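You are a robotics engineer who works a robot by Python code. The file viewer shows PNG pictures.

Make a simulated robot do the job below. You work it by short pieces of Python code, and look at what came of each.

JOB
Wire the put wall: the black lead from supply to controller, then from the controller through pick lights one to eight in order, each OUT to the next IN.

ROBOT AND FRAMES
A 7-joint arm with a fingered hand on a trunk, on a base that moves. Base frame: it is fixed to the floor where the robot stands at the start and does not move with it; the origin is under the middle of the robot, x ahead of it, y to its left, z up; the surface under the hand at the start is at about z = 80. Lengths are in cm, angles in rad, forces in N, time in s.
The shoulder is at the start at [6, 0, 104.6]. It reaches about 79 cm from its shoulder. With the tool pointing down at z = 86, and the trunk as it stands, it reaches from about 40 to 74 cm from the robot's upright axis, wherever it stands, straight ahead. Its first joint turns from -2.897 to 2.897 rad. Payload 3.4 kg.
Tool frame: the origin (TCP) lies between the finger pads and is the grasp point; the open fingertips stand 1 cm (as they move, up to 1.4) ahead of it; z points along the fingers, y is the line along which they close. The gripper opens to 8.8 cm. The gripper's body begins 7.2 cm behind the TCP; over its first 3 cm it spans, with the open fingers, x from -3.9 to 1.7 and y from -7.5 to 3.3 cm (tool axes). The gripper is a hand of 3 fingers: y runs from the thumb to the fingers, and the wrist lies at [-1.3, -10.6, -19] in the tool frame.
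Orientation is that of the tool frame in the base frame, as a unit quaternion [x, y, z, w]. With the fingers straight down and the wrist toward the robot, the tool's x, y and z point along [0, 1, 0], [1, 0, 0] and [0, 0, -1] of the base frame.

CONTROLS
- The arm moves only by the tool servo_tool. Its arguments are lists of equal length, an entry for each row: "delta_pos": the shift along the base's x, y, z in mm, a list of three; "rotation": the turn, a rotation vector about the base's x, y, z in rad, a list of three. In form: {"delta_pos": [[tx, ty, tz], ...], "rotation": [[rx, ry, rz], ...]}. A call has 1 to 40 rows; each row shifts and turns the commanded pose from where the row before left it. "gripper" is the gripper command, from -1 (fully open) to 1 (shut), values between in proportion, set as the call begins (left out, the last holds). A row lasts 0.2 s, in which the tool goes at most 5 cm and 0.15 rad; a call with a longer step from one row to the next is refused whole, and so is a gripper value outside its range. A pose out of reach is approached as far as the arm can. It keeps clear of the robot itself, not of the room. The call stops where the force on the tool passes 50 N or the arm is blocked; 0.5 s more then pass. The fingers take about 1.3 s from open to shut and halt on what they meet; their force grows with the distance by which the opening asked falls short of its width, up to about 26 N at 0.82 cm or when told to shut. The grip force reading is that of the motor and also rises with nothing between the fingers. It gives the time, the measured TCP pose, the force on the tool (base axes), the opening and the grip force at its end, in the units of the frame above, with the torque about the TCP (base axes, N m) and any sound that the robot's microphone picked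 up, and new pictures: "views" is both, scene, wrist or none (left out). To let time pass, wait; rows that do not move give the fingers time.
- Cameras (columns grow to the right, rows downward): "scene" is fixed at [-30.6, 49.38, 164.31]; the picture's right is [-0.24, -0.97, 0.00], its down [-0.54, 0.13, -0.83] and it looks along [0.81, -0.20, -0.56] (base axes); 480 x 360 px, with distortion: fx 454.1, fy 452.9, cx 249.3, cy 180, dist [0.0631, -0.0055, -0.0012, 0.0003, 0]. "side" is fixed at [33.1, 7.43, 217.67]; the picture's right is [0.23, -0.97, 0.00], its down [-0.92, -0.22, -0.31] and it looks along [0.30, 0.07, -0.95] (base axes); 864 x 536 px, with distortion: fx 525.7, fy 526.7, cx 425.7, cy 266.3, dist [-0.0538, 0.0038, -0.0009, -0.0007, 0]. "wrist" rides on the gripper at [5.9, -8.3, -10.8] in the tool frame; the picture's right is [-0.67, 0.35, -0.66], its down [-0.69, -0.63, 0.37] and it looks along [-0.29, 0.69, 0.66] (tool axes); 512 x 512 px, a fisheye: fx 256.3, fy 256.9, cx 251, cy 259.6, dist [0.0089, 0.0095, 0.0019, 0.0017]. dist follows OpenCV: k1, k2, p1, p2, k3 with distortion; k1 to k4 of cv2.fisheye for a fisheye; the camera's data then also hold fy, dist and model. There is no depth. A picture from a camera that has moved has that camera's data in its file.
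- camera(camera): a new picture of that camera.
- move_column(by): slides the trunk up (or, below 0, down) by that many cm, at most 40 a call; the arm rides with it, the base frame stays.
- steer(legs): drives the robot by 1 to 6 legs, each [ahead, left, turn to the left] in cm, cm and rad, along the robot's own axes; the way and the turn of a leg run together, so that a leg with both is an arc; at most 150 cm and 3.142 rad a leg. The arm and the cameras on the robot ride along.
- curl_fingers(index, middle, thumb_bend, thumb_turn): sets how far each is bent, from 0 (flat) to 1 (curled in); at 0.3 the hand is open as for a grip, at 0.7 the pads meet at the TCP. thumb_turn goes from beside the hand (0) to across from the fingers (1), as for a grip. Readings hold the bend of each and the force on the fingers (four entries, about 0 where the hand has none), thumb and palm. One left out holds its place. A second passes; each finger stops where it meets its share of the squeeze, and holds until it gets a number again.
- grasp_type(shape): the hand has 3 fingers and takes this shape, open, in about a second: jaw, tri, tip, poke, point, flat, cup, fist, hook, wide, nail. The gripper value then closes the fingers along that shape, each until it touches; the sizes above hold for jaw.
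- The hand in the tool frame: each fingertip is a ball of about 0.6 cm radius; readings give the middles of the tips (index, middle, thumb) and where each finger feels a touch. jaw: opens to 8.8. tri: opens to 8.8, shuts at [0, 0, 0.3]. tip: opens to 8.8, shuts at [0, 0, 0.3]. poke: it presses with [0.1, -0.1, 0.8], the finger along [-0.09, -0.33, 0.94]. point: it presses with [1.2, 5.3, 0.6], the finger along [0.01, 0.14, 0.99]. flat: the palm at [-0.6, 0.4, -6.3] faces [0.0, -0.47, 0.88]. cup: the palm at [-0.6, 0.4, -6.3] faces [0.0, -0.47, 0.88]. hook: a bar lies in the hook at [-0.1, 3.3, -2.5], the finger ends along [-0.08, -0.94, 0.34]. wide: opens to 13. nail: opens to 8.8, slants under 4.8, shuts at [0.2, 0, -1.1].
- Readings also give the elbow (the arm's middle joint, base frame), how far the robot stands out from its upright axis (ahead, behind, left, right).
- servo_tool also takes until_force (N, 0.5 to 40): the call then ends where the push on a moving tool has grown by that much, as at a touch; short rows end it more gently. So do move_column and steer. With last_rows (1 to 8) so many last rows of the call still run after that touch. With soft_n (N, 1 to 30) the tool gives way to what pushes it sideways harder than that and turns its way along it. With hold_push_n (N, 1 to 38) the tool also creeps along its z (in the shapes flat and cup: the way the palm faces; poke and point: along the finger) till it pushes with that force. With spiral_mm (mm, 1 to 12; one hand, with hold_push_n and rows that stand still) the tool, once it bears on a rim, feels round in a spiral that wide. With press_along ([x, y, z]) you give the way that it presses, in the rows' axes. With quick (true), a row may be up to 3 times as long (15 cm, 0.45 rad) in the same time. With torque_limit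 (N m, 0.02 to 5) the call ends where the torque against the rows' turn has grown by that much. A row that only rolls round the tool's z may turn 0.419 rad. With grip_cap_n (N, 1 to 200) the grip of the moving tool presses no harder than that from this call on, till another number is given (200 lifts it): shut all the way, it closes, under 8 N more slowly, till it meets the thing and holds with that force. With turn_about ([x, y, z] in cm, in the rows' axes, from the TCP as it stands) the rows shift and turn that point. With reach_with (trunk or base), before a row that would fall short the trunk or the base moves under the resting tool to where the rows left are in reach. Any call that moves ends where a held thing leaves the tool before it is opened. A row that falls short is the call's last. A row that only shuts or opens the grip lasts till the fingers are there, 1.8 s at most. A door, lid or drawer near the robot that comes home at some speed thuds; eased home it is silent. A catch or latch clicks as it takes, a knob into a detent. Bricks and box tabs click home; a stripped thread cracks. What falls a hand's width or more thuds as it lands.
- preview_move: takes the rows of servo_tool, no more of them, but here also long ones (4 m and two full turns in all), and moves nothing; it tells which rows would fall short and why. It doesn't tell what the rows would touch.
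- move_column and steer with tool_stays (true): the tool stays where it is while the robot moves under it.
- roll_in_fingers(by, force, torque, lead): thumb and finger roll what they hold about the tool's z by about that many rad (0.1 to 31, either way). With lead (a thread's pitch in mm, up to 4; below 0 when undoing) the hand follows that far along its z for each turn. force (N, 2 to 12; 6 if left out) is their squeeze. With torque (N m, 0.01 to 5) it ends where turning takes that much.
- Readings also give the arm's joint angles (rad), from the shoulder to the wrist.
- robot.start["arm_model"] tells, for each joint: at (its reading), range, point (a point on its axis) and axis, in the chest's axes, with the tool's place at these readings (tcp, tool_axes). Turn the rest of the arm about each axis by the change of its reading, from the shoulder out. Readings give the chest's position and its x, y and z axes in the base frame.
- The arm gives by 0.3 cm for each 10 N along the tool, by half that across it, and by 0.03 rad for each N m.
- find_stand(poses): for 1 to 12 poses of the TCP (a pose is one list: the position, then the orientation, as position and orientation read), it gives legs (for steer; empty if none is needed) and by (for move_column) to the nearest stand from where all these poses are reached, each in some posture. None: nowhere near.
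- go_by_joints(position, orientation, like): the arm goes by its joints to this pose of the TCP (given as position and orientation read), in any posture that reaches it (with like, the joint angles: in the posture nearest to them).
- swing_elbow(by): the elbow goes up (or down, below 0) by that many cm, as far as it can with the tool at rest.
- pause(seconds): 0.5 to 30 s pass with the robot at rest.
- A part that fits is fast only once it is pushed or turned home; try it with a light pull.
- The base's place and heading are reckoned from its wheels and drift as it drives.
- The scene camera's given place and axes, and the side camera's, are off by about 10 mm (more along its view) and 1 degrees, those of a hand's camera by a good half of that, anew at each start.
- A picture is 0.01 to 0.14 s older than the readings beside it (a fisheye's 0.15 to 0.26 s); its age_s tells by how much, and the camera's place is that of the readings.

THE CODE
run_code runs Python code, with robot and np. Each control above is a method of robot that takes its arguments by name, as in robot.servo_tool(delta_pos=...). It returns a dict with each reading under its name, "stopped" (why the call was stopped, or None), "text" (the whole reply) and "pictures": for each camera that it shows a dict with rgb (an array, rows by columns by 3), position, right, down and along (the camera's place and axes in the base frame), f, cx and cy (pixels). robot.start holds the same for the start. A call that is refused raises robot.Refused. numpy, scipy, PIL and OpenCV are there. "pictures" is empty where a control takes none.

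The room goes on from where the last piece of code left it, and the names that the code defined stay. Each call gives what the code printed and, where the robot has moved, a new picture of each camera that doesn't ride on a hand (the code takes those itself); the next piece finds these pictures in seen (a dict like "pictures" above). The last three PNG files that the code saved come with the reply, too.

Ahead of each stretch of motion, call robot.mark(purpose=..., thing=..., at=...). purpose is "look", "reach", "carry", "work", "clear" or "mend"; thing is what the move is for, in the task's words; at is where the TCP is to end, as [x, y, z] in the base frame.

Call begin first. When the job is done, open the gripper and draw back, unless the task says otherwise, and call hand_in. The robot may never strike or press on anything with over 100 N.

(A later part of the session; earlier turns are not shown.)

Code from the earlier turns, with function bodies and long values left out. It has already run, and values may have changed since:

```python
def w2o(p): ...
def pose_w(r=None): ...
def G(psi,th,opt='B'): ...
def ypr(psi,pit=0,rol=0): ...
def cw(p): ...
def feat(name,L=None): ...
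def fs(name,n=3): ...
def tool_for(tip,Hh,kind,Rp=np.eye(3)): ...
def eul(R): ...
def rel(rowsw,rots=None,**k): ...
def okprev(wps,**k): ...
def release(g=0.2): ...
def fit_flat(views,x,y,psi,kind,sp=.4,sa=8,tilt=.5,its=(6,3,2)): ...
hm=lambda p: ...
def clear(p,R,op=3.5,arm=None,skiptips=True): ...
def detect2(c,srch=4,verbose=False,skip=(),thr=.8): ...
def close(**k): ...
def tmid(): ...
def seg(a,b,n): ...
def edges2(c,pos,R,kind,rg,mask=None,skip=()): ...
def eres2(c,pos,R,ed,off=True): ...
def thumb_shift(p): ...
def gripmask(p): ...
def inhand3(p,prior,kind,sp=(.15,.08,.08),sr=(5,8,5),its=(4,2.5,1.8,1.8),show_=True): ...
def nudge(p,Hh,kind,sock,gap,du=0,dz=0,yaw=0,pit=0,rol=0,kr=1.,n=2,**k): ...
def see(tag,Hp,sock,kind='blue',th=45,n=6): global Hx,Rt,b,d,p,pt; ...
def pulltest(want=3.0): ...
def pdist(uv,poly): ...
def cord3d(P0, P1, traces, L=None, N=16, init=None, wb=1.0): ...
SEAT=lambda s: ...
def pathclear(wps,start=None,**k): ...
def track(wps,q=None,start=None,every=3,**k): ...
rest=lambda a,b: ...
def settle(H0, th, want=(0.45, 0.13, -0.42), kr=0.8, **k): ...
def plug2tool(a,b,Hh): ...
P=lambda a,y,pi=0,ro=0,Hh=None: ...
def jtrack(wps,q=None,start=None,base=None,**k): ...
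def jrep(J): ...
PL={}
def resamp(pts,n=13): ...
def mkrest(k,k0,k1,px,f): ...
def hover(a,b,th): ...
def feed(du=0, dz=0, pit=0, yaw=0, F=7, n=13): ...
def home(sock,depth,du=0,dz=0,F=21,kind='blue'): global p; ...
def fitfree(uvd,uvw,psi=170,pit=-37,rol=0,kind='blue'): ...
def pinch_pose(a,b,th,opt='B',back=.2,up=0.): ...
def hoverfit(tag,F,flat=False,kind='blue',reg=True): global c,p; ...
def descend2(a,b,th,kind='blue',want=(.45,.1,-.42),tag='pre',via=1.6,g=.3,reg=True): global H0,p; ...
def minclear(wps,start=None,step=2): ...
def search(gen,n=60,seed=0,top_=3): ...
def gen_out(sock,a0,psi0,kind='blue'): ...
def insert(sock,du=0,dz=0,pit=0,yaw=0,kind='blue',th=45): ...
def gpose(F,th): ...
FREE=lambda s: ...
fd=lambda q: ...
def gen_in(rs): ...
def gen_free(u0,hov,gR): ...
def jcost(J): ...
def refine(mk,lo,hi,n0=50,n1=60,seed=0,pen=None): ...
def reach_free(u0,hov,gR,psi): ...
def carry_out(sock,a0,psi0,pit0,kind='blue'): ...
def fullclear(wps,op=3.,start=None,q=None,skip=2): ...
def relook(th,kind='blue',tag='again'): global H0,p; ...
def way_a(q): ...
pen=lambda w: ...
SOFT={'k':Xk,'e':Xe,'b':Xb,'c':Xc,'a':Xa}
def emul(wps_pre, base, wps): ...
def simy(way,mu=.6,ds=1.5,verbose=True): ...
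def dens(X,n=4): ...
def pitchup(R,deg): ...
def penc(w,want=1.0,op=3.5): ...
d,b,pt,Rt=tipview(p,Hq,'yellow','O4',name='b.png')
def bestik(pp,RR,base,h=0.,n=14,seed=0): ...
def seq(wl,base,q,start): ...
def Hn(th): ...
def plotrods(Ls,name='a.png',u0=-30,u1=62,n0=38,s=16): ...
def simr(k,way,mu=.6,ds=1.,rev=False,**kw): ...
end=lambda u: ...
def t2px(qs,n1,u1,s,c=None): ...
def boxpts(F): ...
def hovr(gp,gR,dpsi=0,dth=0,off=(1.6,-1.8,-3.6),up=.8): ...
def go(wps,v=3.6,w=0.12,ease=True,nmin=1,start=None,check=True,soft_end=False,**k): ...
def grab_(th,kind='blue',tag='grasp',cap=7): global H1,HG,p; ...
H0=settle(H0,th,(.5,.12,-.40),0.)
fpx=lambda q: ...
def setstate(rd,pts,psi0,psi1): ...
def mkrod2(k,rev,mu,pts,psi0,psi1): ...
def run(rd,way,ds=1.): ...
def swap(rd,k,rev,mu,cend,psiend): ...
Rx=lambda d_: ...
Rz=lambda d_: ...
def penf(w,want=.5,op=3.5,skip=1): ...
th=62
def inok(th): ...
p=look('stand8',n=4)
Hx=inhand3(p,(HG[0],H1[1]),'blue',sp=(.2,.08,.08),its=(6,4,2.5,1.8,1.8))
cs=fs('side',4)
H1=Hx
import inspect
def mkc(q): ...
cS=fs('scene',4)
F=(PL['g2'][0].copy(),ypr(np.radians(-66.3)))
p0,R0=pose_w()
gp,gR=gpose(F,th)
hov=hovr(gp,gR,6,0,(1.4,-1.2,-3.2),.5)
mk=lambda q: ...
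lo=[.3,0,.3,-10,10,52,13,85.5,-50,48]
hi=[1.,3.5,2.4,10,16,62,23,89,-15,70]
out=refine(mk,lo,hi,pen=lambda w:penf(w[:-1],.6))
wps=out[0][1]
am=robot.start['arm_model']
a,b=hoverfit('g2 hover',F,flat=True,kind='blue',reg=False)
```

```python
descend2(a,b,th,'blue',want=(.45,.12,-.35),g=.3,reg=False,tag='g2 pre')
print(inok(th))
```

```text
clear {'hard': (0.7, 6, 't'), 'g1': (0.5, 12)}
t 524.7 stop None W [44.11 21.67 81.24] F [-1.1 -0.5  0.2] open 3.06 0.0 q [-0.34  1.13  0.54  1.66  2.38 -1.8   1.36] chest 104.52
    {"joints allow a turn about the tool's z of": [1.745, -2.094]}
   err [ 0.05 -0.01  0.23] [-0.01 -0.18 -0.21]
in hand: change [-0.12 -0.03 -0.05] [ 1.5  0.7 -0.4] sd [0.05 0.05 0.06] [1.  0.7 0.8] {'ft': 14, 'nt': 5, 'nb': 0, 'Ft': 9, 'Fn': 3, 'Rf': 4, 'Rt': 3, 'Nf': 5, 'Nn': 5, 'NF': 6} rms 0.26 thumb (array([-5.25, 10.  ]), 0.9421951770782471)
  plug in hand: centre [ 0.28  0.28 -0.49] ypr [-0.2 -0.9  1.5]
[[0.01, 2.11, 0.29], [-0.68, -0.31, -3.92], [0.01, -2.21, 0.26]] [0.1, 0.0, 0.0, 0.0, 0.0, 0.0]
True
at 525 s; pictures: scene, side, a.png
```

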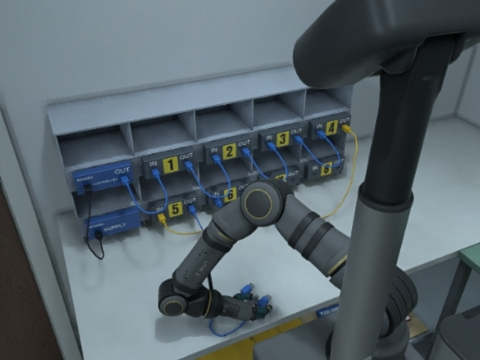

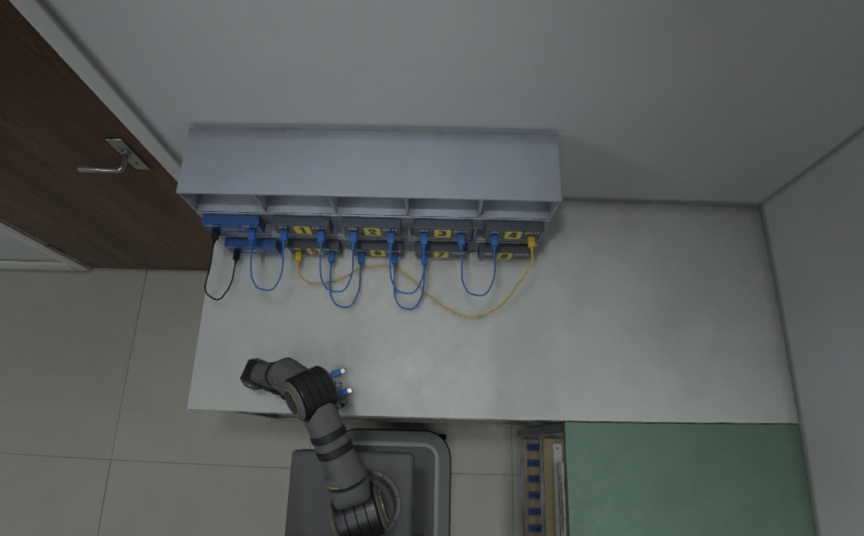

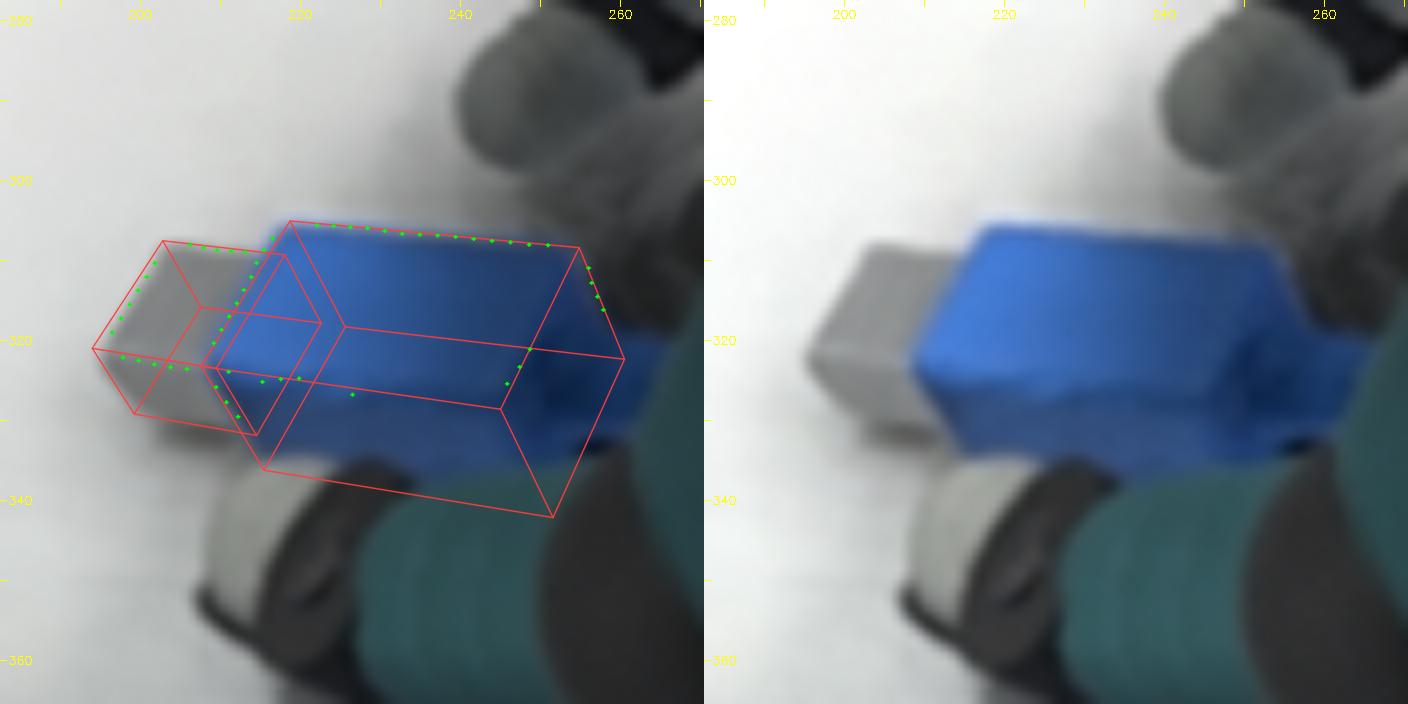

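```python
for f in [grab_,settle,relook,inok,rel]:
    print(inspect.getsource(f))
relook(th,'blue','g2 pre2')
c=cw(p); r_=fit_flat([(c,hm(p))],a[0],a[1],eul(b)[0],'blue',its=(5,3,2,1.5)); pt,Rt=pose_w(); print(r_[0].round(2),eul(r_[1]).round(1),'in plug axes from tool',(r_[1].T@(r_[0]-pt)).round(2))
```

```text
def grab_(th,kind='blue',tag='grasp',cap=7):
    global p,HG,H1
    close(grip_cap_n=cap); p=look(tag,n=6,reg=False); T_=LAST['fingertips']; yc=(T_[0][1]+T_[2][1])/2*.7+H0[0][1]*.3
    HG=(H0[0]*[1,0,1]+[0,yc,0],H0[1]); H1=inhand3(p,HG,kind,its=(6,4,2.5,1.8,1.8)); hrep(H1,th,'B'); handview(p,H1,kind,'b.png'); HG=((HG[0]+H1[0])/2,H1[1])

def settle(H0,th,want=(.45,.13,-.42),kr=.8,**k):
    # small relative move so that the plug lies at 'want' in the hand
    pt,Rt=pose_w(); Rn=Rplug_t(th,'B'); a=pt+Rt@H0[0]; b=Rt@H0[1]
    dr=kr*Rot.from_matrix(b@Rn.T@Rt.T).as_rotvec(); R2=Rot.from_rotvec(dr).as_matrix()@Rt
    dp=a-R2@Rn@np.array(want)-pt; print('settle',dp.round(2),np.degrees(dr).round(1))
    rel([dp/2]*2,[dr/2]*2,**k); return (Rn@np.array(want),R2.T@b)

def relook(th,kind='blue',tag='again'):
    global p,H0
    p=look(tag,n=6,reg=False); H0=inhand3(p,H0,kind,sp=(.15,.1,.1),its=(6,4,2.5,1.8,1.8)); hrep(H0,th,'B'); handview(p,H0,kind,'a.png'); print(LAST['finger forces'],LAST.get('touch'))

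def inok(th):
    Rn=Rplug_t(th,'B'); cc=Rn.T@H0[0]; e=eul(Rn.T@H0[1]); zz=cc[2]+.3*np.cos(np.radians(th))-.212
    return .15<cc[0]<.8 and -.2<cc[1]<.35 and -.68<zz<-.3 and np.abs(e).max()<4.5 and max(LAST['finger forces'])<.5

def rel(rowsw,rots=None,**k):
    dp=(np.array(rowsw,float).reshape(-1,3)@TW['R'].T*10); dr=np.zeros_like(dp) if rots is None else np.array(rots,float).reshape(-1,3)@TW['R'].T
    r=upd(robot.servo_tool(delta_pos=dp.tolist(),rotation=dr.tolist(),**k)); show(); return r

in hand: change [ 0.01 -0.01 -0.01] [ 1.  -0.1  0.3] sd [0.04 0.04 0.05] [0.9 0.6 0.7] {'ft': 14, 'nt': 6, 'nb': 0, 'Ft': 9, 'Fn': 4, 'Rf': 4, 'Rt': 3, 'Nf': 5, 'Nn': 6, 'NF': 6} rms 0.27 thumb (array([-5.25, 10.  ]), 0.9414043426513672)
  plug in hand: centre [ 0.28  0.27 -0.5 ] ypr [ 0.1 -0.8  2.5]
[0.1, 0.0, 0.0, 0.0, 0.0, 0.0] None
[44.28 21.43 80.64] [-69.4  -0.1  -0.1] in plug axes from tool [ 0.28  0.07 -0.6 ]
at 525 s; pictures: a.png
```

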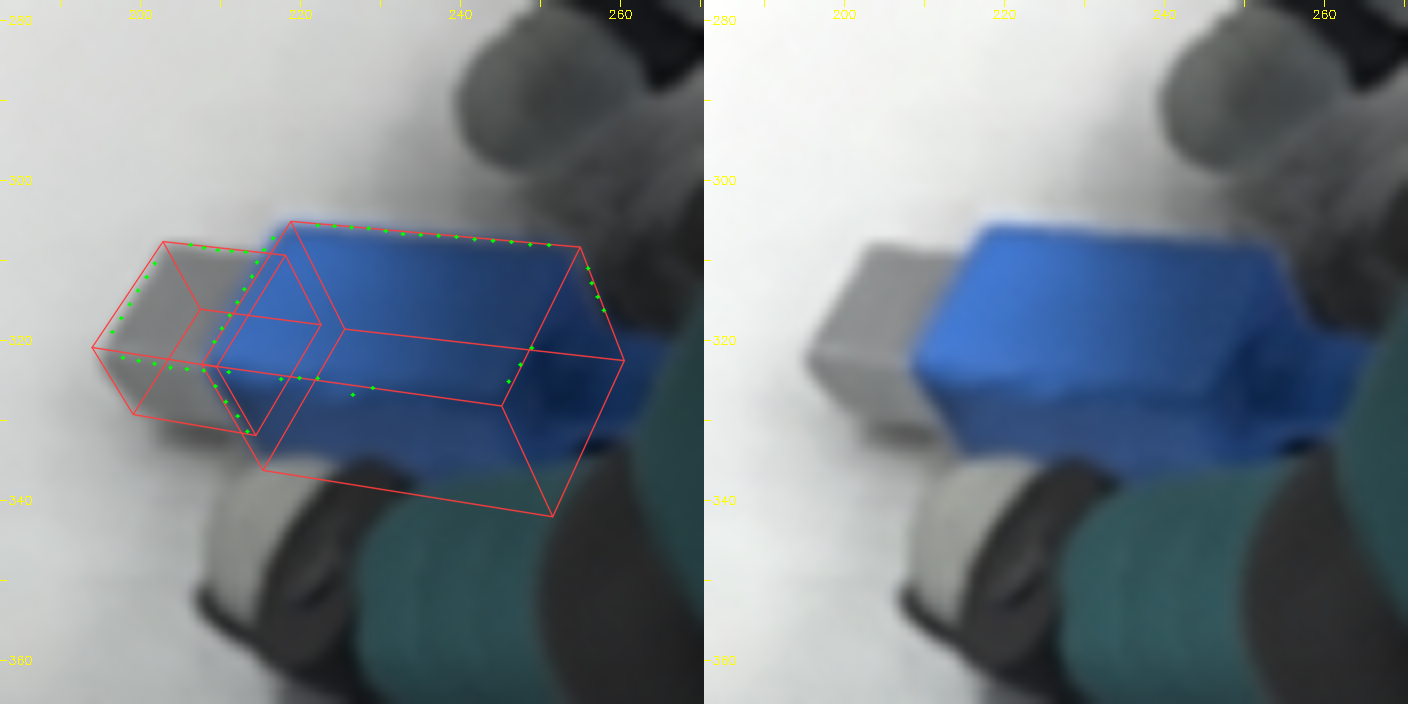

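```python
H0=settle(H0,th,(.42,.2,-.36),0.)
grab_(th,'blue',tag='g2 grasp',cap=7)
```

```text
settle [ 0.01  0.15 -0.14] [ 0. -0.  0.]
t 525.4 stop None W [44.09 21.78 81.09] F [-0.3 -0.9 -0.6] open 3.06 0.1 q [-0.35  1.14  0.54  1.65  2.38 -1.81  1.36] chest 104.51
    {"joints allow a turn about the tool's z of": [1.745, -2.094]}
t 527.0 stop None W [44.08 21.79 81.09] F [ 0.5 -0.2  0.1] open 1.06 6.9 q [-0.35  1.14  0.54  1.65  2.38 -1.81  1.36] chest 104.52
    {'mean force': [0.21, -0.04, 0.01], 'touch': [[-0.06, 1.0, 0.35], None, [-0.04, -0.64, 0.23]], "joints allow a turn about the tool's z of": [1.745, -2.094]}
tips [[-0.01, 1.28, 0.32], [-0.7, -0.33, -4.44], [0.1, -1.06, 0.29]] forces [6.8, 0.1, 0.0, 0.1, 6.7, 0.0]
in hand: change [ 0.02 -0.06  0.14] [-2.8 -0.8  1.7] sd [0.04 0.04 0.05] [1.1 1.  1. ] {'ft': 6, 'nt': 3, 'nb': 0, 'Ft': 9, 'Fn': 5, 'Rf': 3, 'Rt': 0, 'Nf': 5, 'Nn': 5, 'NF': 6} rms 0.3 thumb (array([ 0.25, -3.25]), 0.9825595021247864)
  plug in hand: centre [ 0.44 -0.08 -0.22] ypr [ 1.8  0.  -0.3]
at 527 s; pictures: scene, side, b.png
```

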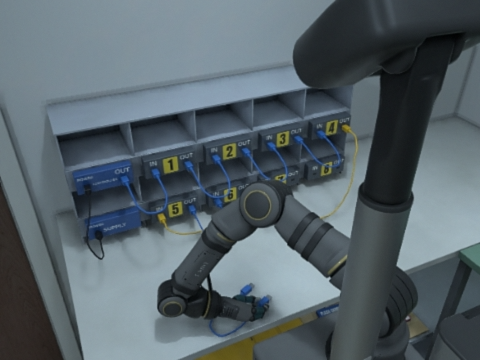

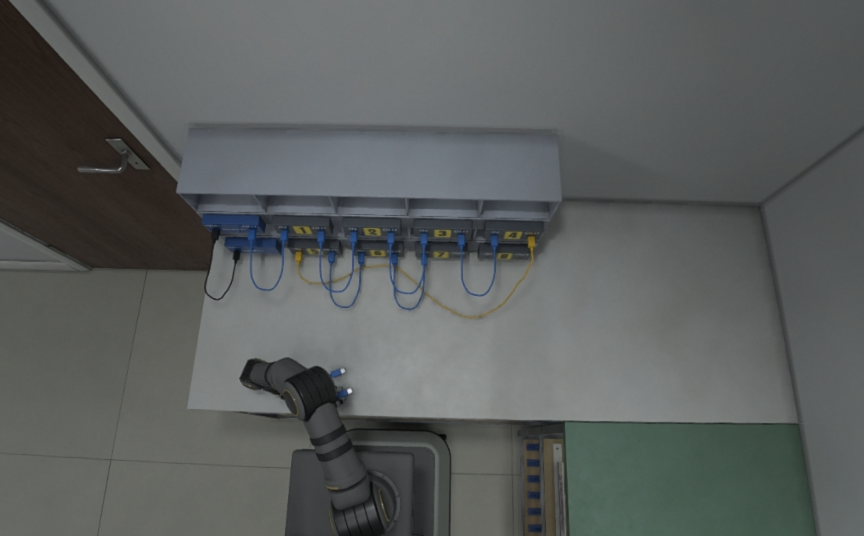

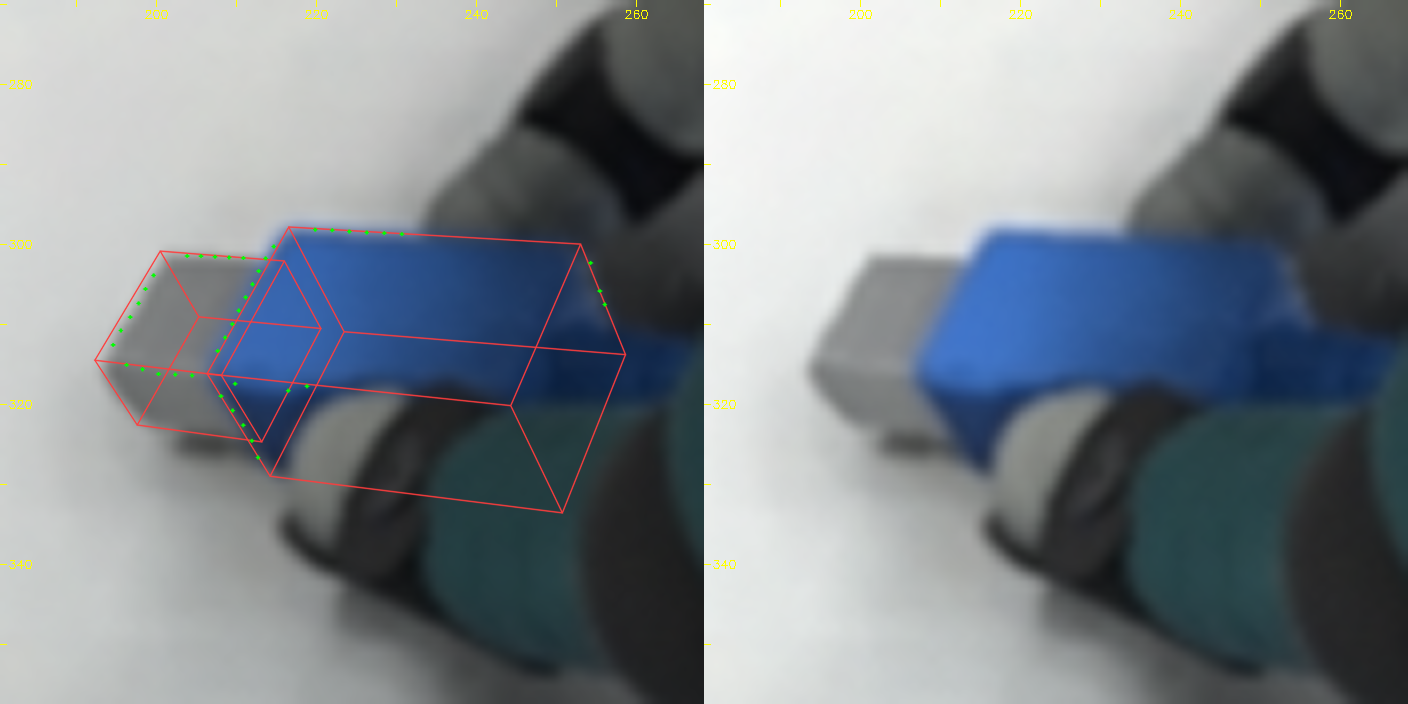

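```python
SOFT.pop('g1',None)
S=feat('I8'); pt,Rt=pose_w(); a0=pt+Rt@H1[0]; e0=eul(Rt@H1[1]); print(S,a0,e0)
print(SOFT['d'].round(1)[::4]); print(SOFT['y'].round(1)[::3])
```

```text
[ 80.73  -15.68   85.272] [44.17  21.347 80.869] [-66.596   0.052  -0.192]
[[78.1  9.3 85.3]
 [75.7  9.3 85.2]
 [72.6  9.3 84.7]
 [69.4  9.1 83.9]
 [66.8  7.8 83.2]
 [65.6  5.5 82.8]
 [66.4  3.  83. ]
 [68.8  1.7 83.7]
 [72.3  1.3 84.7]
 [75.7  1.3 85.2]
 [78.1  1.3 85.3]]
[[ 78.1  35.3  85.3]
 [ 75.6  35.3  85.3]
 [ 73.8  34.2  84.7]
 [ 72.7  32.3  83.7]
 [ 72.4  30.   82.8]
 [ 73.   27.7  82. ]
 [ 73.9  25.5  81.4]
 [ 75.1  23.2  81. ]
 [ 76.3  21.1  80.8]
 [ 77.5  18.8  80.7]
 [ 78.3  16.5  80.6]
 [ 78.8  14.   80.5]
 [ 78.9  11.5  80.5]
 [ 78.2   9.1  80.5]
 [ 77.    6.9  80.4]
 [ 75.5   4.9  80.3]
 [ 73.9   3.   80.3]
 [ 72.2   1.1  80.2]
 [ 70.5  -0.8  80.2]
 [ 68.9  -2.8  80.2]
 [ 67.4  -4.9  80.2]
 [ 66.2  -7.   80.5]
 [ 65.2  -9.2  81.1]
 [ 64.6 -11.4  82.1]
 [ 64.4 -13.5  83.5]
 [ 64.7 -15.2  85.3]
 [ 65.2 -16.7  87.3]
 [ 65.9 -18.1  89.3]
 [ 66.8 -19.3  91.4]
 [ 67.8 -20.3  93.4]
 [ 69.1 -21.4  95.3]
 [ 70.4 -22.5  97.1]
 [ 72.  -23.6  98.8]
 [ 74.1 -24.4  99.9]
 [ 76.5 -24.7 100.3]]
at 527 s; pictures: none, as the robot has not moved
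```

```python
def mkg(q):
    return [(a0+[.6,-1.7,3.6],e0[0]+8,2,0),(np.array([q[0],q[1],87.]),q[2],3,0),(np.array([q[3],q[4],q[8]]),q[5],6,-1),(np.array([q[6],q[7],85.2]),-9,9,-2),(np.array([75.6,S[1]+.3,85.1]),-3,7,-2)]
fin=tool_for(S-[1.2,0,0],H1,'blue',ypr(*np.radians([-2,3,-2])))
Ls=[]; cands=[(53,5,-40,65,-5.5,-22,72.7,-13,86.5),(54,7,-38,65,-4,-25,72.5,-12.5,86.8),(52,3,-40,63,-6,-20,71.5,-12.5,86.5),(55,9,-35,66,-4,-30,72.5,-12.5,87.3)]
for q_ in cands:
    way=mkg(q_); w=[P(x_,y_,pi_,ro_) for x_,y_,pi_,ro_ in way]+[fin]
    print(q_); jrep(jtrack(w)); print('  ',fullclear(w,1.3))
    try:
        rd,o=simr('g',[(x_,np.radians(y_)) for x_,y_,_,_ in way]+[(S-[1.3,0,0],0.)],mu=.33)
        nd=o[-1]; print('   free end',nd[-1].round(1),round(np.degrees(np.arctan2(*(nd[-1]-nd[-2])[1::-1])))); Ls.append(nd)
    except Exception as e: print('sim',repr(e))
```

```text
(53, 5, -40, 65, -5.5, -22, 72.7, -13, 86.5)
n 18 len 3.03 vmax 0.14 lim 0.2 err 0.0 q [ 0.33  1.   -0.05  1.55  0.59 -0.7   0.98] elbow z min 9.0
   {'hard': ((3.0, 11, '8'), 18), 'c': ((1.9, 22), 14), 'y': ((0.5, 17), 16), 'a': ((1.2, 22), 18)}
   free end [61.2 -1.6 80.7] 110
(54, 7, -38, 65, -4, -25, 72.5, -12.5, 86.8)
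n 17 len 2.99 vmax 0.17 lim 0.2 err 0.0 q [ 0.33  1.   -0.06  1.55  0.59 -0.7   0.98] elbow z min 10.0
   {'hard': ((3.0, 11, '8'), 17), 'c': ((1.4, 22), 13), 'y': ((0.6, 17), 15), 'a': ((1.2, 22), 17)}
   free end [61.7 -1.2 80.7] 108
(52, 3, -40, 63, -6, -20, 71.5, -12.5, 86.5)
n 18 len 3.14 vmax 0.16 lim 0.2 err 0.0 q [ 0.33  1.   -0.06  1.55  0.6  -0.7   0.99] elbow z min 9.0
   {'hard': ((3.0, 11, '8'), 18), 'y': ((0.3, 17), 16), 'a': ((1.2, 22), 18)}
   free end [60.6 -2.1 80.7] 113
(55, 9, -35, 66, -4, -30, 72.5, -12.5, 87.3)
n 17 len 3.01 vmax 0.22 lim 0.2 err 0.01 q [ 0.33  1.   -0.06  1.55  0.59 -0.7   0.99] elbow z min 10.0
   {'hard': ((3.0, 11, '8'), 17), 'c': ((0.3, 22), 12), 'y': ((0.6, 17), 15), 'a': ((1.2, 22), 17)}
   free end [62.  -1.  80.7] 107
at 527 s; pictures: none, as the robot has not moved
```

```python
Ls=[]
cands=[(53,5,-40,65,-5.5,-22,72.7,-13,86.5),(54,7,-38,65,-4,-25,72.5,-12.5,86.8),(55,9,-30,65.5,-3,-15,72.5,-12,86.6),(50,3,-45,62,-5,-15,71.5,-11.5,86.5),(56,12,-25,64,-1,-10,72,-11,86.5)]
for q_ in cands:
    way=mkg(q_); w=[P(x_,y_,pi_,ro_) for x_,y_,pi_,ro_ in way]+[fin]
    print(q_); print('  ',fullclear(w,1.3))
    rd,o=simr('g',[(x_,y_) for x_,y_,_,_ in way]+[(S-[1.3,0,0],0.)],mu=.33)
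    nd=o[-1]; hd=np.degrees(np.arctan2(*(nd[-1]-nd[-2])[1::-1])); Ls.append(nd)
    Fq=(np.r_[nd[-1][:2],80.68],ypr(np.radians(hd))); g_=gpose(Fq,th)
    print('   free end',nd[-1].round(1),round(hd),clear(*g_,2.9),clear(*hovr(*g_,-6,0,(1.5,-1.8,-3.4),.7),3.9))
    if q_==cands[1]: oo=o
cs_old=cs; cs=fs('side',2)
plotrods(Ls,'a.png',u0=-30,u1=40); plotrods(oo,'b.png',u0=-30,u1=40); cs=cs_old
```

```text
(53, 5, -40, 65, -5.5, -22, 72.7, -13, 86.5)
   {'hard': ((3.0, 11, '8'), 18), 'c': ((1.9, 22), 14), 'y': ((0.5, 17), 16), 'a': ((1.2, 22), 18)}
   free end [62.9 -0.5 80.7] 104 {'hard': (0.7, 6, 't'), 'y': (0.5, 18)} {'hard': (4.4, 6, 't')}
(54, 7, -38, 65, -4, -25, 72.5, -12.5, 86.8)
   {'hard': ((3.0, 11, '8'), 17), 'c': ((1.4, 22), 13), 'y': ((0.6, 17), 15), 'a': ((1.2, 22), 17)}
   free end [63.3 -0.3 80.7] 102 {'hard': (0.7, 6, 't'), 'y': (0.6, 19)} {'hard': (4.4, 6, 't')}
(55, 9, -30, 65.5, -3, -15, 72.5, -12, 86.6)
   {'hard': ((3.0, 11, '8'), 17), 'c': ((1.8, 22), 13), 'y': ((0.6, 17), 15), 'a': ((1.2, 22), 17)}
   free end [63.3 -0.2 80.7] 102 {'hard': (0.7, 6, 't'), 'y': (0.6, 19)} {'hard': (4.4, 6, 't')}
(50, 3, -45, 62, -5, -15, 71.5, -11.5, 86.5)
   {'hard': ((3.0, 11, '8'), 18), 'y': ((0.5, 17), 16), 'a': ((1.2, 22), 18)}
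   free end [62.2 -0.9 80.7] 107 {'hard': (0.7, 6, 't'), 'y': (0.4, 18)} {'hard': (4.4, 6, 't')}
(56, 12, -25, 64, -1, -10, 72, -11, 86.5)
   {'hard': ((3.0, 11, '8'), 19), 'y': ((0.5, 17), 17), 'a': ((1.2, 22), 19)}
   free end [63.4 -0.2 80.7] 102 {'hard': (0.7, 6, 't'), 'y': (0.6, 19)} {'hard': (4.4, 6, 't')}
at 527 s; pictures: a.png, b.png
```

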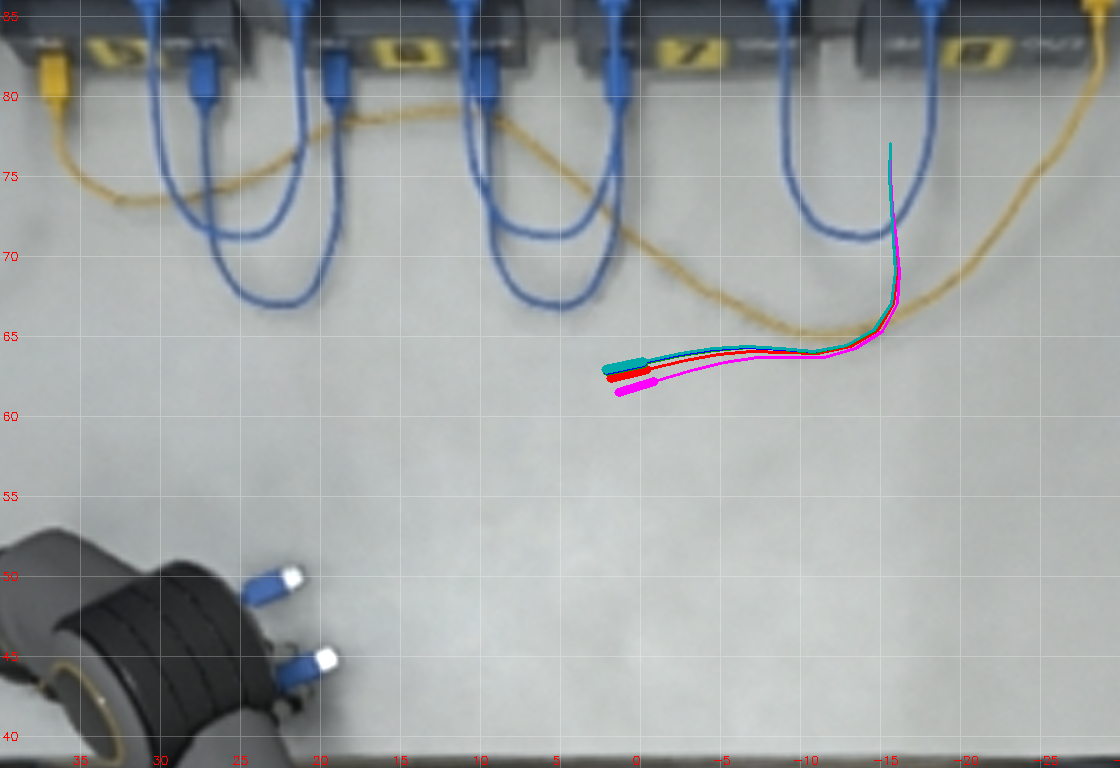

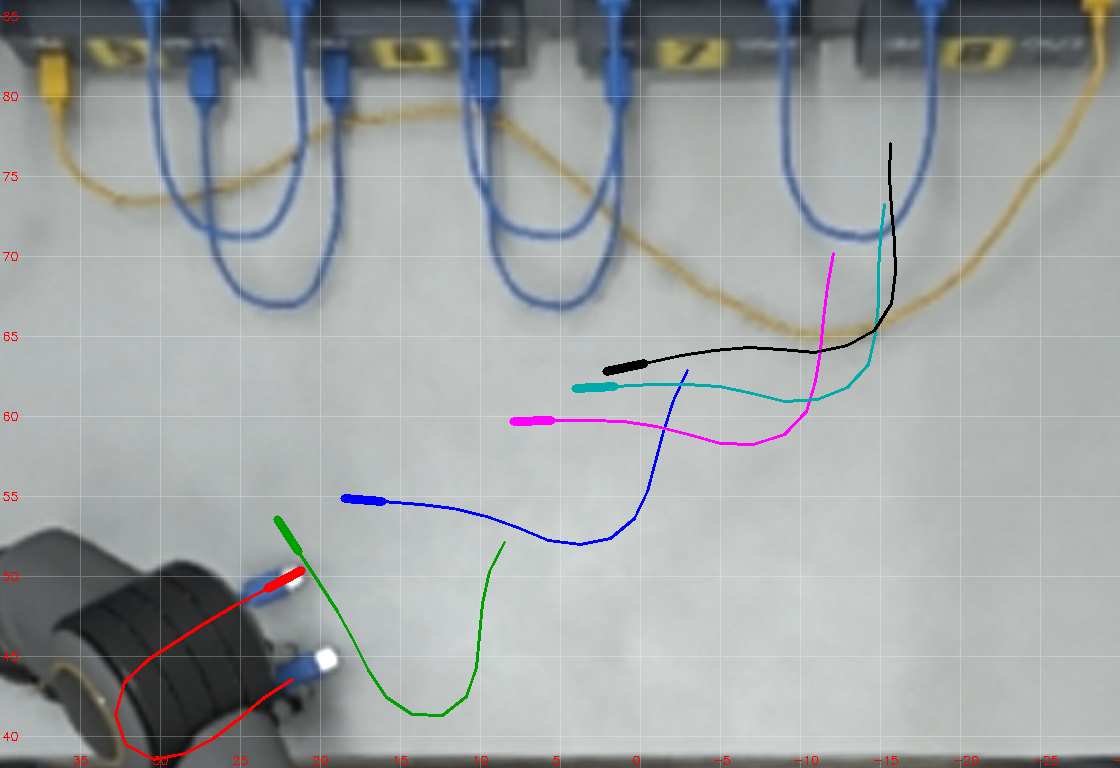

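```python
way=mkg((53,5,-40,65,-5,-22,72.7,-12.7,86.6)); wps=[P(x_,y_,pi_,ro_) for x_,y_,pi_,ro_ in way]+[tool_for(S-[1.2,0,0],H1,'blue',ypr(*np.radians([-2,2,-2])))]
print(fullclear(wps,1.3))
robot.mark(purpose="carry", thing="last blue lead's plug to pick light eight IN", at=[float(v) for v in w2o(wps[-1][0])])
go(wps,v=2.3,grip_cap_n=10.5,soft_end=True)
see('I8 front',H1,'I8','blue',th,n=4)
```

```text
{'hard': ((3.0, 11, '8'), 18), 'c': ((1.7, 22), 14), 'y': ((0.4, 17), 16), 'a': ((1.0, 22), 18)}
t 533.4 stop None W [ 76.6  -15.52  85.3 ] F [ 0.6 -0.8  0.7] open 1.19 9.9 q [ 0.31  1.   -0.07  1.55  0.62 -0.68  0.96] chest 104.41
    {'touch': [[0.04, 0.9, 0.28], None, [0.01, -0.75, 0.24]], "joints allow a turn about the tool's z of": [0.524, -6.283]}
   err [ 0.01 -0.05 -0.09] [-0.45  0.25  0.16]
stand 8 [ 0.199 -0.176  0.89 ] change [-0.001 -0.021  0.043] sd [0.001 0.045 0.087] cost 52.9
   I8 front [ 0.089 -0.021  0.068  0.002 -0.003  0.001] {'o4': 0.3, 'o7': 0.3, 'O7': 0.2, 'L8': 0.2, 'i8': 0.3, 'o8': 0.3, 'I8': 0.6, 'O8': 0.4}
in hand: change [ 0.07 -0.06  0.03] [-0.1 -3.1 -2.1] sd [0.04 0.04 0.05] [1.2 0.8 1. ] {'ft': 6, 'nt': 3, 'nb': 0, 'Ft': 9, 'Fn': 5, 'Rf': 4, 'Rt': 5, 'Nf': 0, 'Nn': 5, 'NF': 0} rms 0.15 thumb (array([ 0.25, -3.75]), 0.9858442544937134)
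  plug in hand: centre [ 0.5  -0.11 -0.26] ypr [-0.2  3.2 -0.4]
tip - socket [-1.12 -0.11 -0.06] plug ypr [-3.8  5.1 -2.5] | tool seen - read [ 0.    0.02 -0.07]
[[-0.01, 1.28, 0.32], [-0.68, -0.17, -5.03], [0.02, -1.0, 0.15]] [10.1, 0.0, 0.1, 0.0, 10.2, 0.1]
at 533 s; pictures: scene, side, a.png
```

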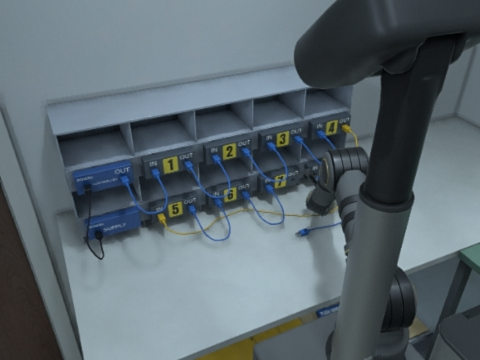

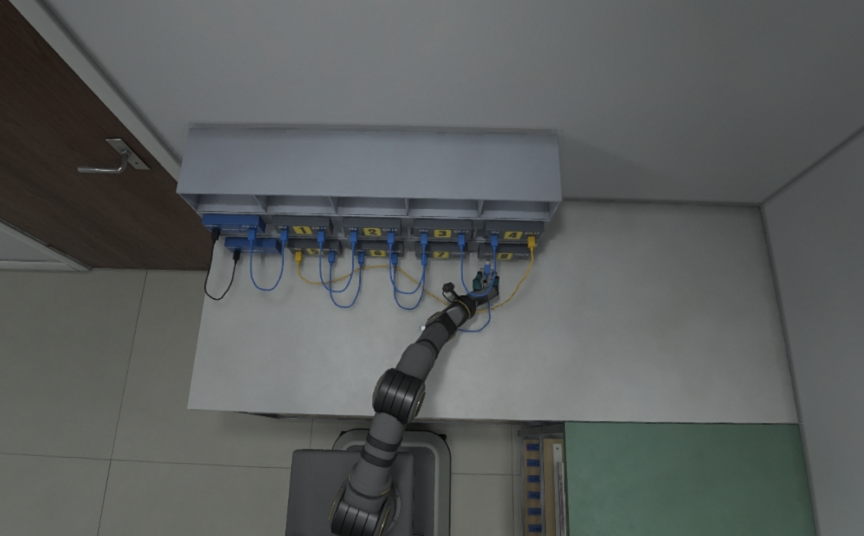

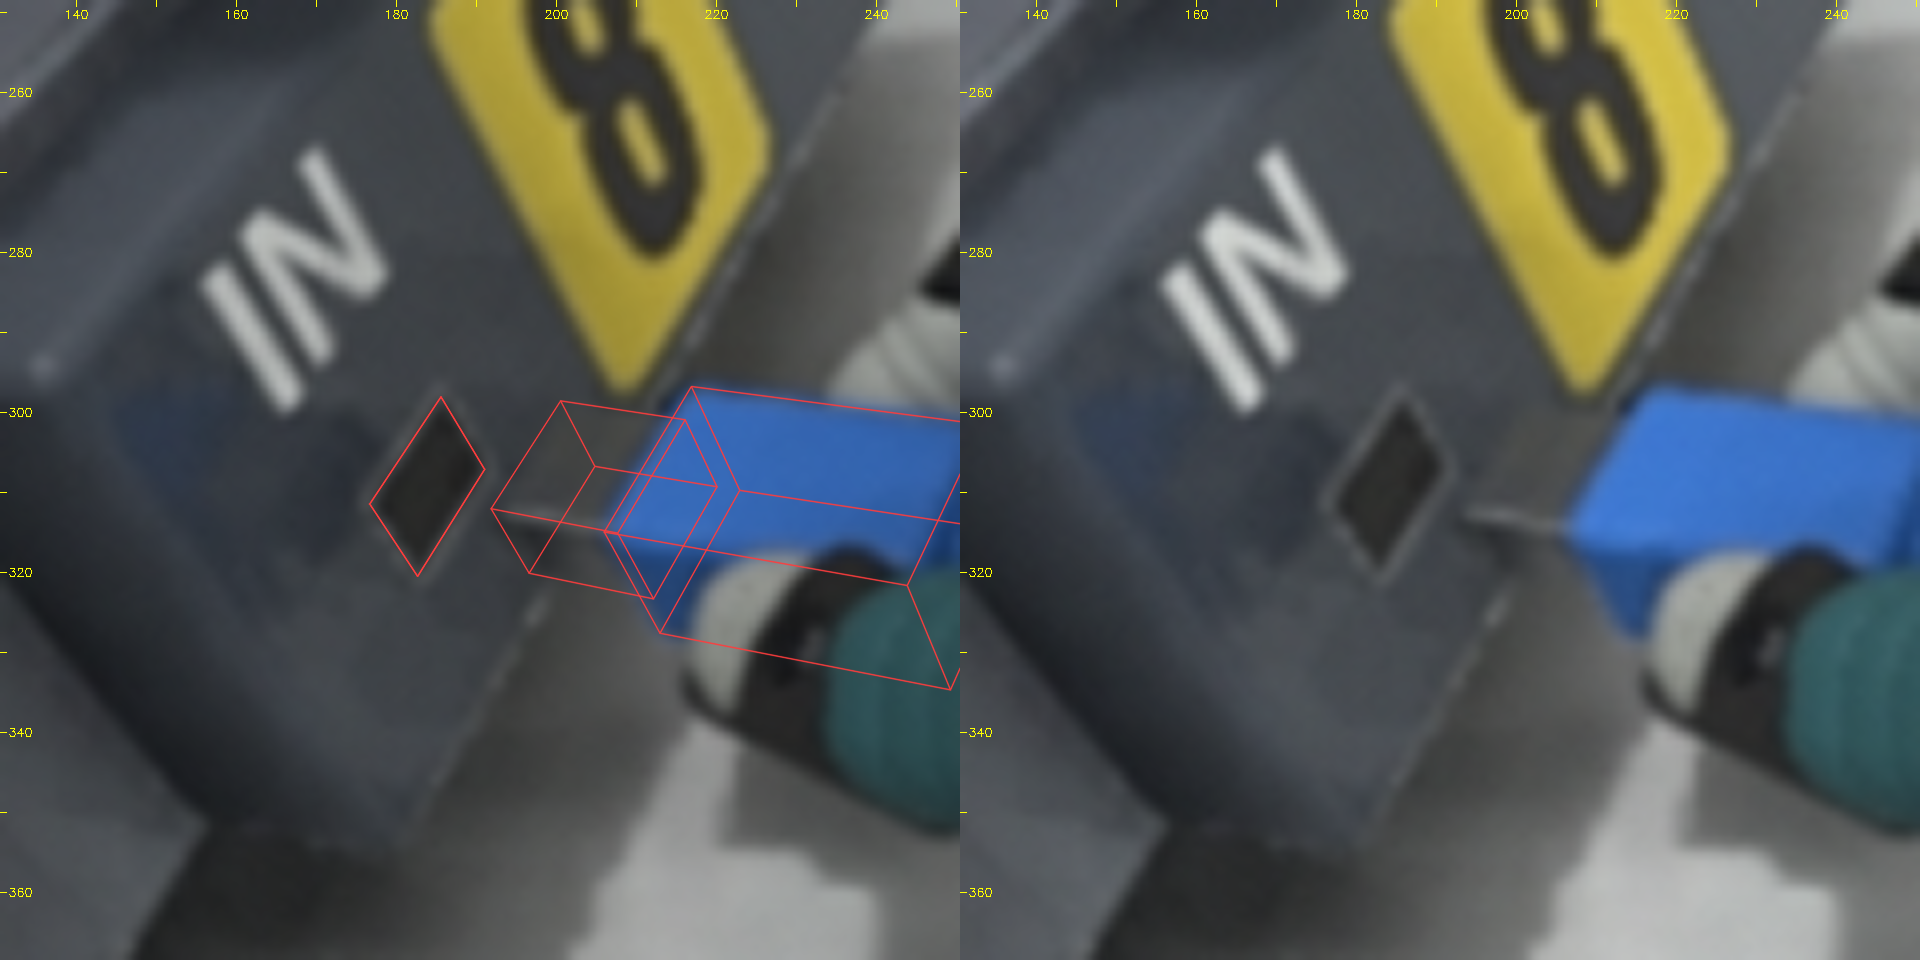

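```python
Hp=Hx
nudge(p,Hx,'blue','I8',.3,du=-.05,dz=-.05,yaw=-2.8,pit=2.,rol=-1,n=3,kr=.95)
see('I8 near',Hx,'I8','blue',th)
```

```text
nudge [0.82 0.   0.17] [1.6 2.9 1.1]
t 534.6 stop None W [ 77.41 -15.53  85.54] F [-0.3 -0.   0.5] open 1.19 10.5 q [ 0.31  0.98 -0.08  1.51  0.66 -0.58  0.89] chest 104.41
    {'touch': [[0.0, 0.95, 0.32], None, [0.0, -0.75, 0.29]], "joints allow a turn about the tool's z of": [0.349, -3.84]}
stand 8 [ 0.197 -0.235  1.014] change [-0.002 -0.059  0.123] sd [0.001 0.042 0.09 ] cost 47.8
   I8 near [ 0.002  0.091  0.11   0.    -0.002  0.   ] {'o4': 0.3, 'o7': 0.0, 'O7': 0.3, 'L8': 0.1, 'i8': 0.5, 'o8': 0.4, 'O8': 0.4}
in hand: change [ 0.05 -0.02  0.05] [-0.8 -0.3 -0.3] sd [0.04 0.04 0.05] [1.3 0.7 1. ] {'ft': 6, 'nt': 3, 'nb': 0, 'Ft': 9, 'Fn': 5, 'Rf': 4, 'Rt': 5, 'Nf': 0, 'Nn': 5, 'NF': 5} rms 0.19 thumb (array([ 0.25, -3.75]), 0.9845613837242126)
  plug in hand: centre [ 0.48 -0.07 -0.23] ypr [-0.5  3.4 -1.1]
tip - socket [-0.37  0.04 -0.01] plug ypr [-3.2  2.7 -1.6] | tool seen - read [-0.08  0.11 -0.16]
[[-0.01, 1.28, 0.32], [-0.68, -0.17, -5.03], [0.02, -1.0, 0.15]] [10.3, 0.1, 0.0, 0.0, 10.2, 0.0]
at 535 s; pictures: scene, side, a.png
```

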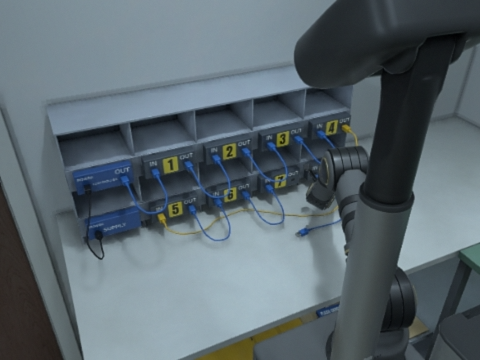

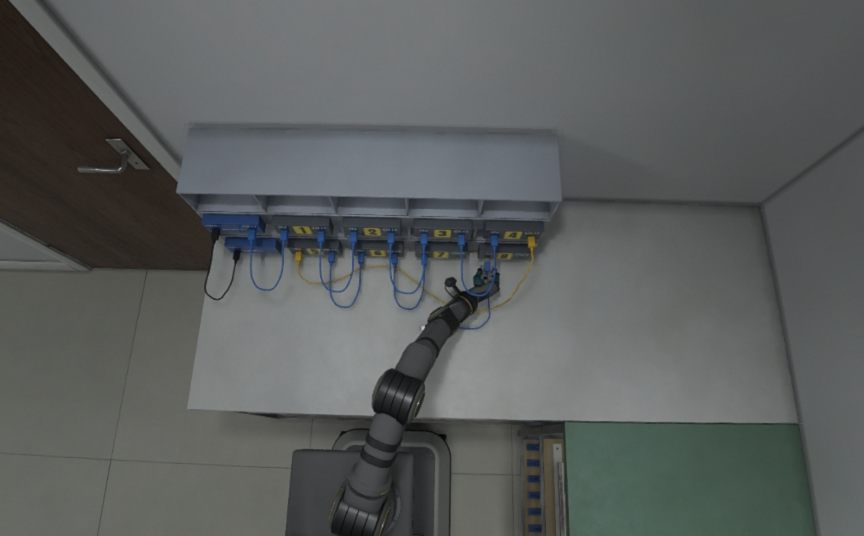

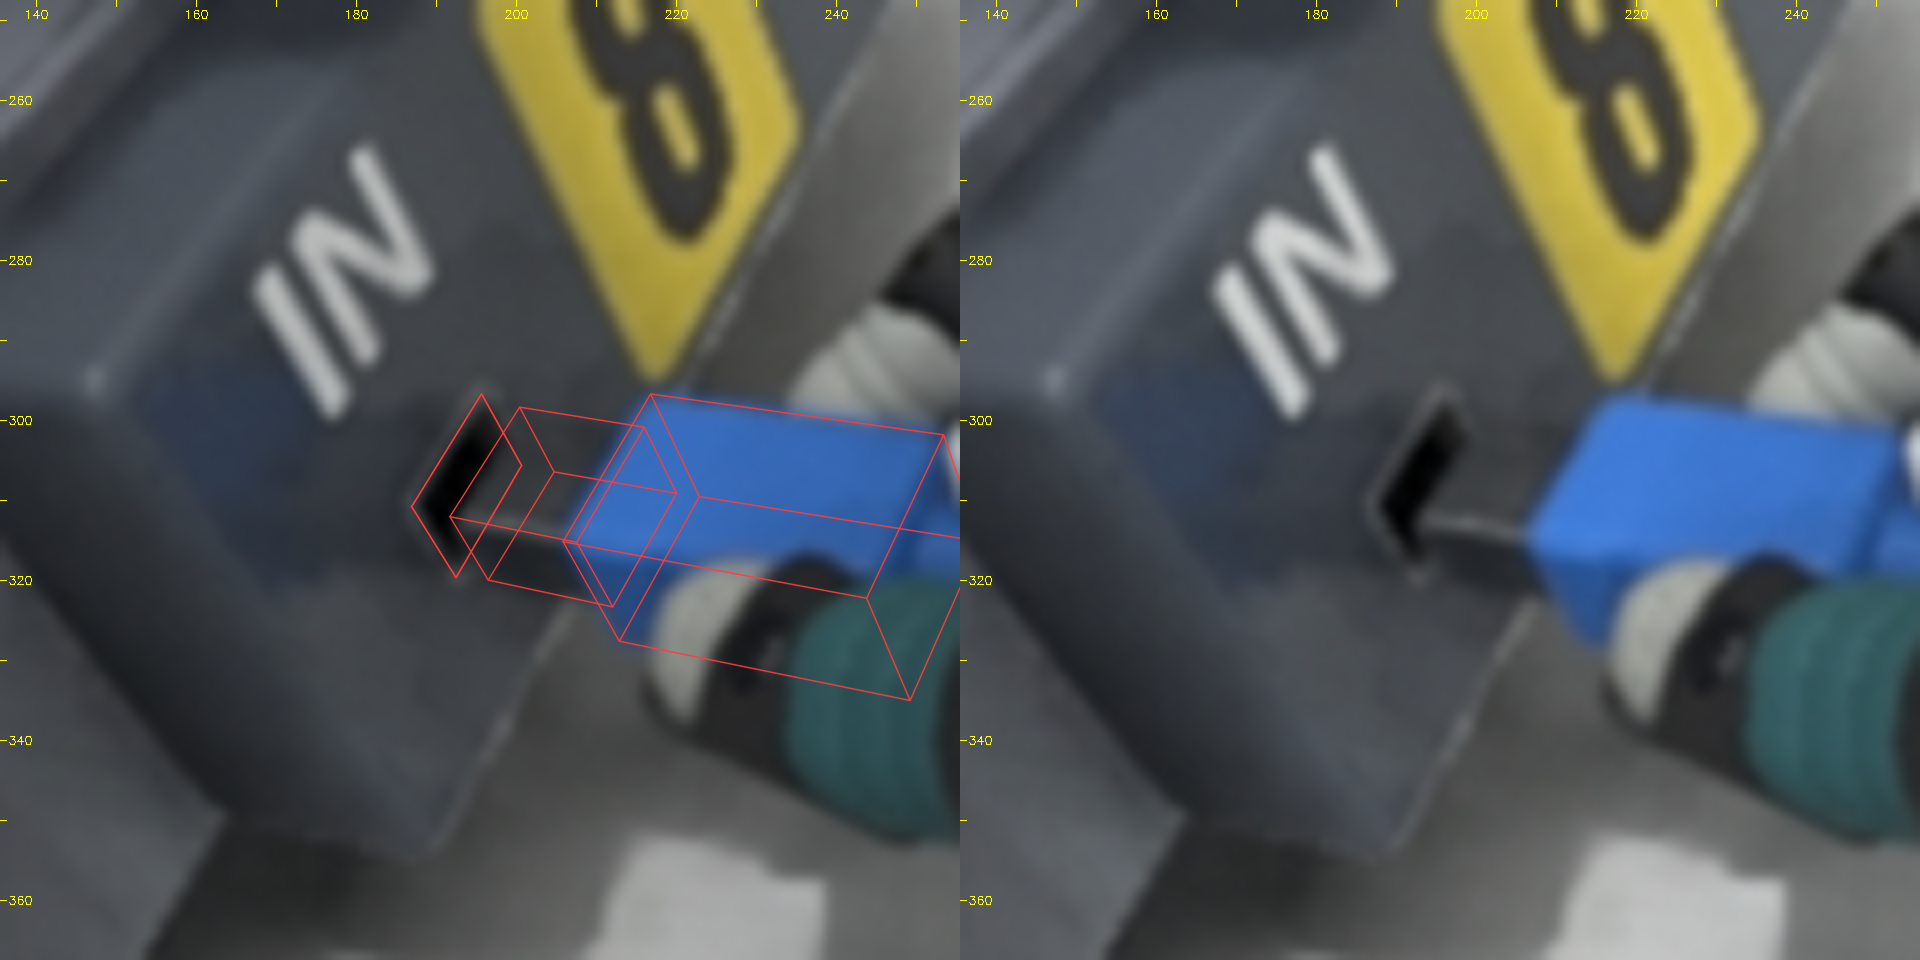

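```python
robot.mark(purpose="work", thing="press last blue lead's plug into pick light eight IN", at=[float(v) for v in w2o(feat('I8')-np.array([1.7,0,-.3]))])
ok=insert('I8',du=-.05-d[1],dz=-.04-d[2],pit=-.7,yaw=0.2,kind='blue',th=th); print(ok)
```

```text
t 538.0 stop stopped in row 15: the force on the tool changed by as much as was asked; the commanded pose now lies on the row's line, as far along as the tool got W [ 78.37 -15.64  85.59] F [-1.   0.7  0.2] open 1.22 11.0 q [ 0.29  1.01 -0.1   1.44  0.73 -0.53  0.83] chest 104.41
    {'touch': [[0.07, 0.89, 0.31], None, [0.04, -0.69, 0.34]], "joints allow a turn about the tool's z of": [0.349, -2.793], 'stopped in row 15': "the force on the tool changed by as much as was asked; the commanded pose now lies on the row's line, as far along as the tool got"}
stand 8 [ 0.197 -0.244  1.061] change [-0.    -0.009  0.048] sd [0.001 0.039 0.092] cost 44.7
   I8 fed [ 0.057 -0.005  0.064  0.002 -0.002 -0.001] {'o4': 0.2, 'o7': 0.0, 'O7': 0.3, 'L8': 0.2, 'i8': 0.5, 'o8': 0.4, 'O8': 0.4}
in hand: change [ 0.   -0.03  0.03] [-1.2 -1.4  2.8] sd [0.03 0.04 0.05] [1.1 0.9 1.1] {'ft': 6, 'nt': 5, 'nb': 0, 'Ft': 9, 'Fn': 5, 'Rf': 4, 'Rt': 5, 'Nf': 2, 'Nn': 2, 'NF': 0} rms 0.22 thumb (array([ 1., -3.]), 0.9810575246810913)
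  plug in hand: centre [ 0.43 -0.08 -0.26] ypr [ 2.4  4.7 -2.6]
tip - socket [ 0.61 -0.01  0.09] plug ypr [-0.3  2.9 -3.1] | tool seen - read [ 0.05  0.09 -0.08]
[[-0.01, 1.28, 0.32], [-0.68, -0.17, -5.03], [-0.02, -1.11, 0.23]] [10.4, 0.0, 0.0, 0.0, 10.7, 0.0]
t 541.4 stop stopped in row 14: the force on the tool changed by as much as was asked; the commanded pose now lies on the row's line, as far along as the tool got W [ 79.12 -15.6   85.67] F [-7.9  3.6  3. ] open 1.11 25.8 q [ 0.28  1.03 -0.11  1.4   0.78 -0.51  0.79] chest 104.38
    {'touch': [[-0.04, 1.06, 0.26], None, [-0.18, -0.64, 0.31]], "joints allow a turn about the tool's z of": [0.349, -2.618], 'heard': 'snap', 'stopped in row 14': "the force on the tool changed by as much as was asked; the commanded pose now lies on the row's line, as far along as the tool got"}
t 542.6 stop None W [ 78.98 -15.53  85.51] F [ 5.8 -0.2  1.2] open 1.1 26.3 q [ 0.29  1.02 -0.1   1.42  0.75 -0.52  0.81] chest 104.48
    {'mean force': [5.03, 0.89, 1.43], 'touch': [[-0.02, 1.01, 0.36], None, [-0.02, -0.66, 0.23]], "joints allow a turn about the tool's z of": [0.349, -2.793]}
PULL 0.68 [ 5.1 -0.1  1.4] None
stand 8 [ 0.199 -0.247  0.915] change [ 0.002 -0.002 -0.146] sd [0.001 0.037 0.096] cost 35.4
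   I8 home [-0.05   0.043  0.047  0.001 -0.001 -0.   ] {'o4': 0.2, 'o7': 0.1, 'O7': 0.3, 'L8': 0.2, 'i8': 0.4, 'o8': 0.3, 'O8': 0.4}
True
at 543 s; pictures: scene, side, b.png, a.png
```

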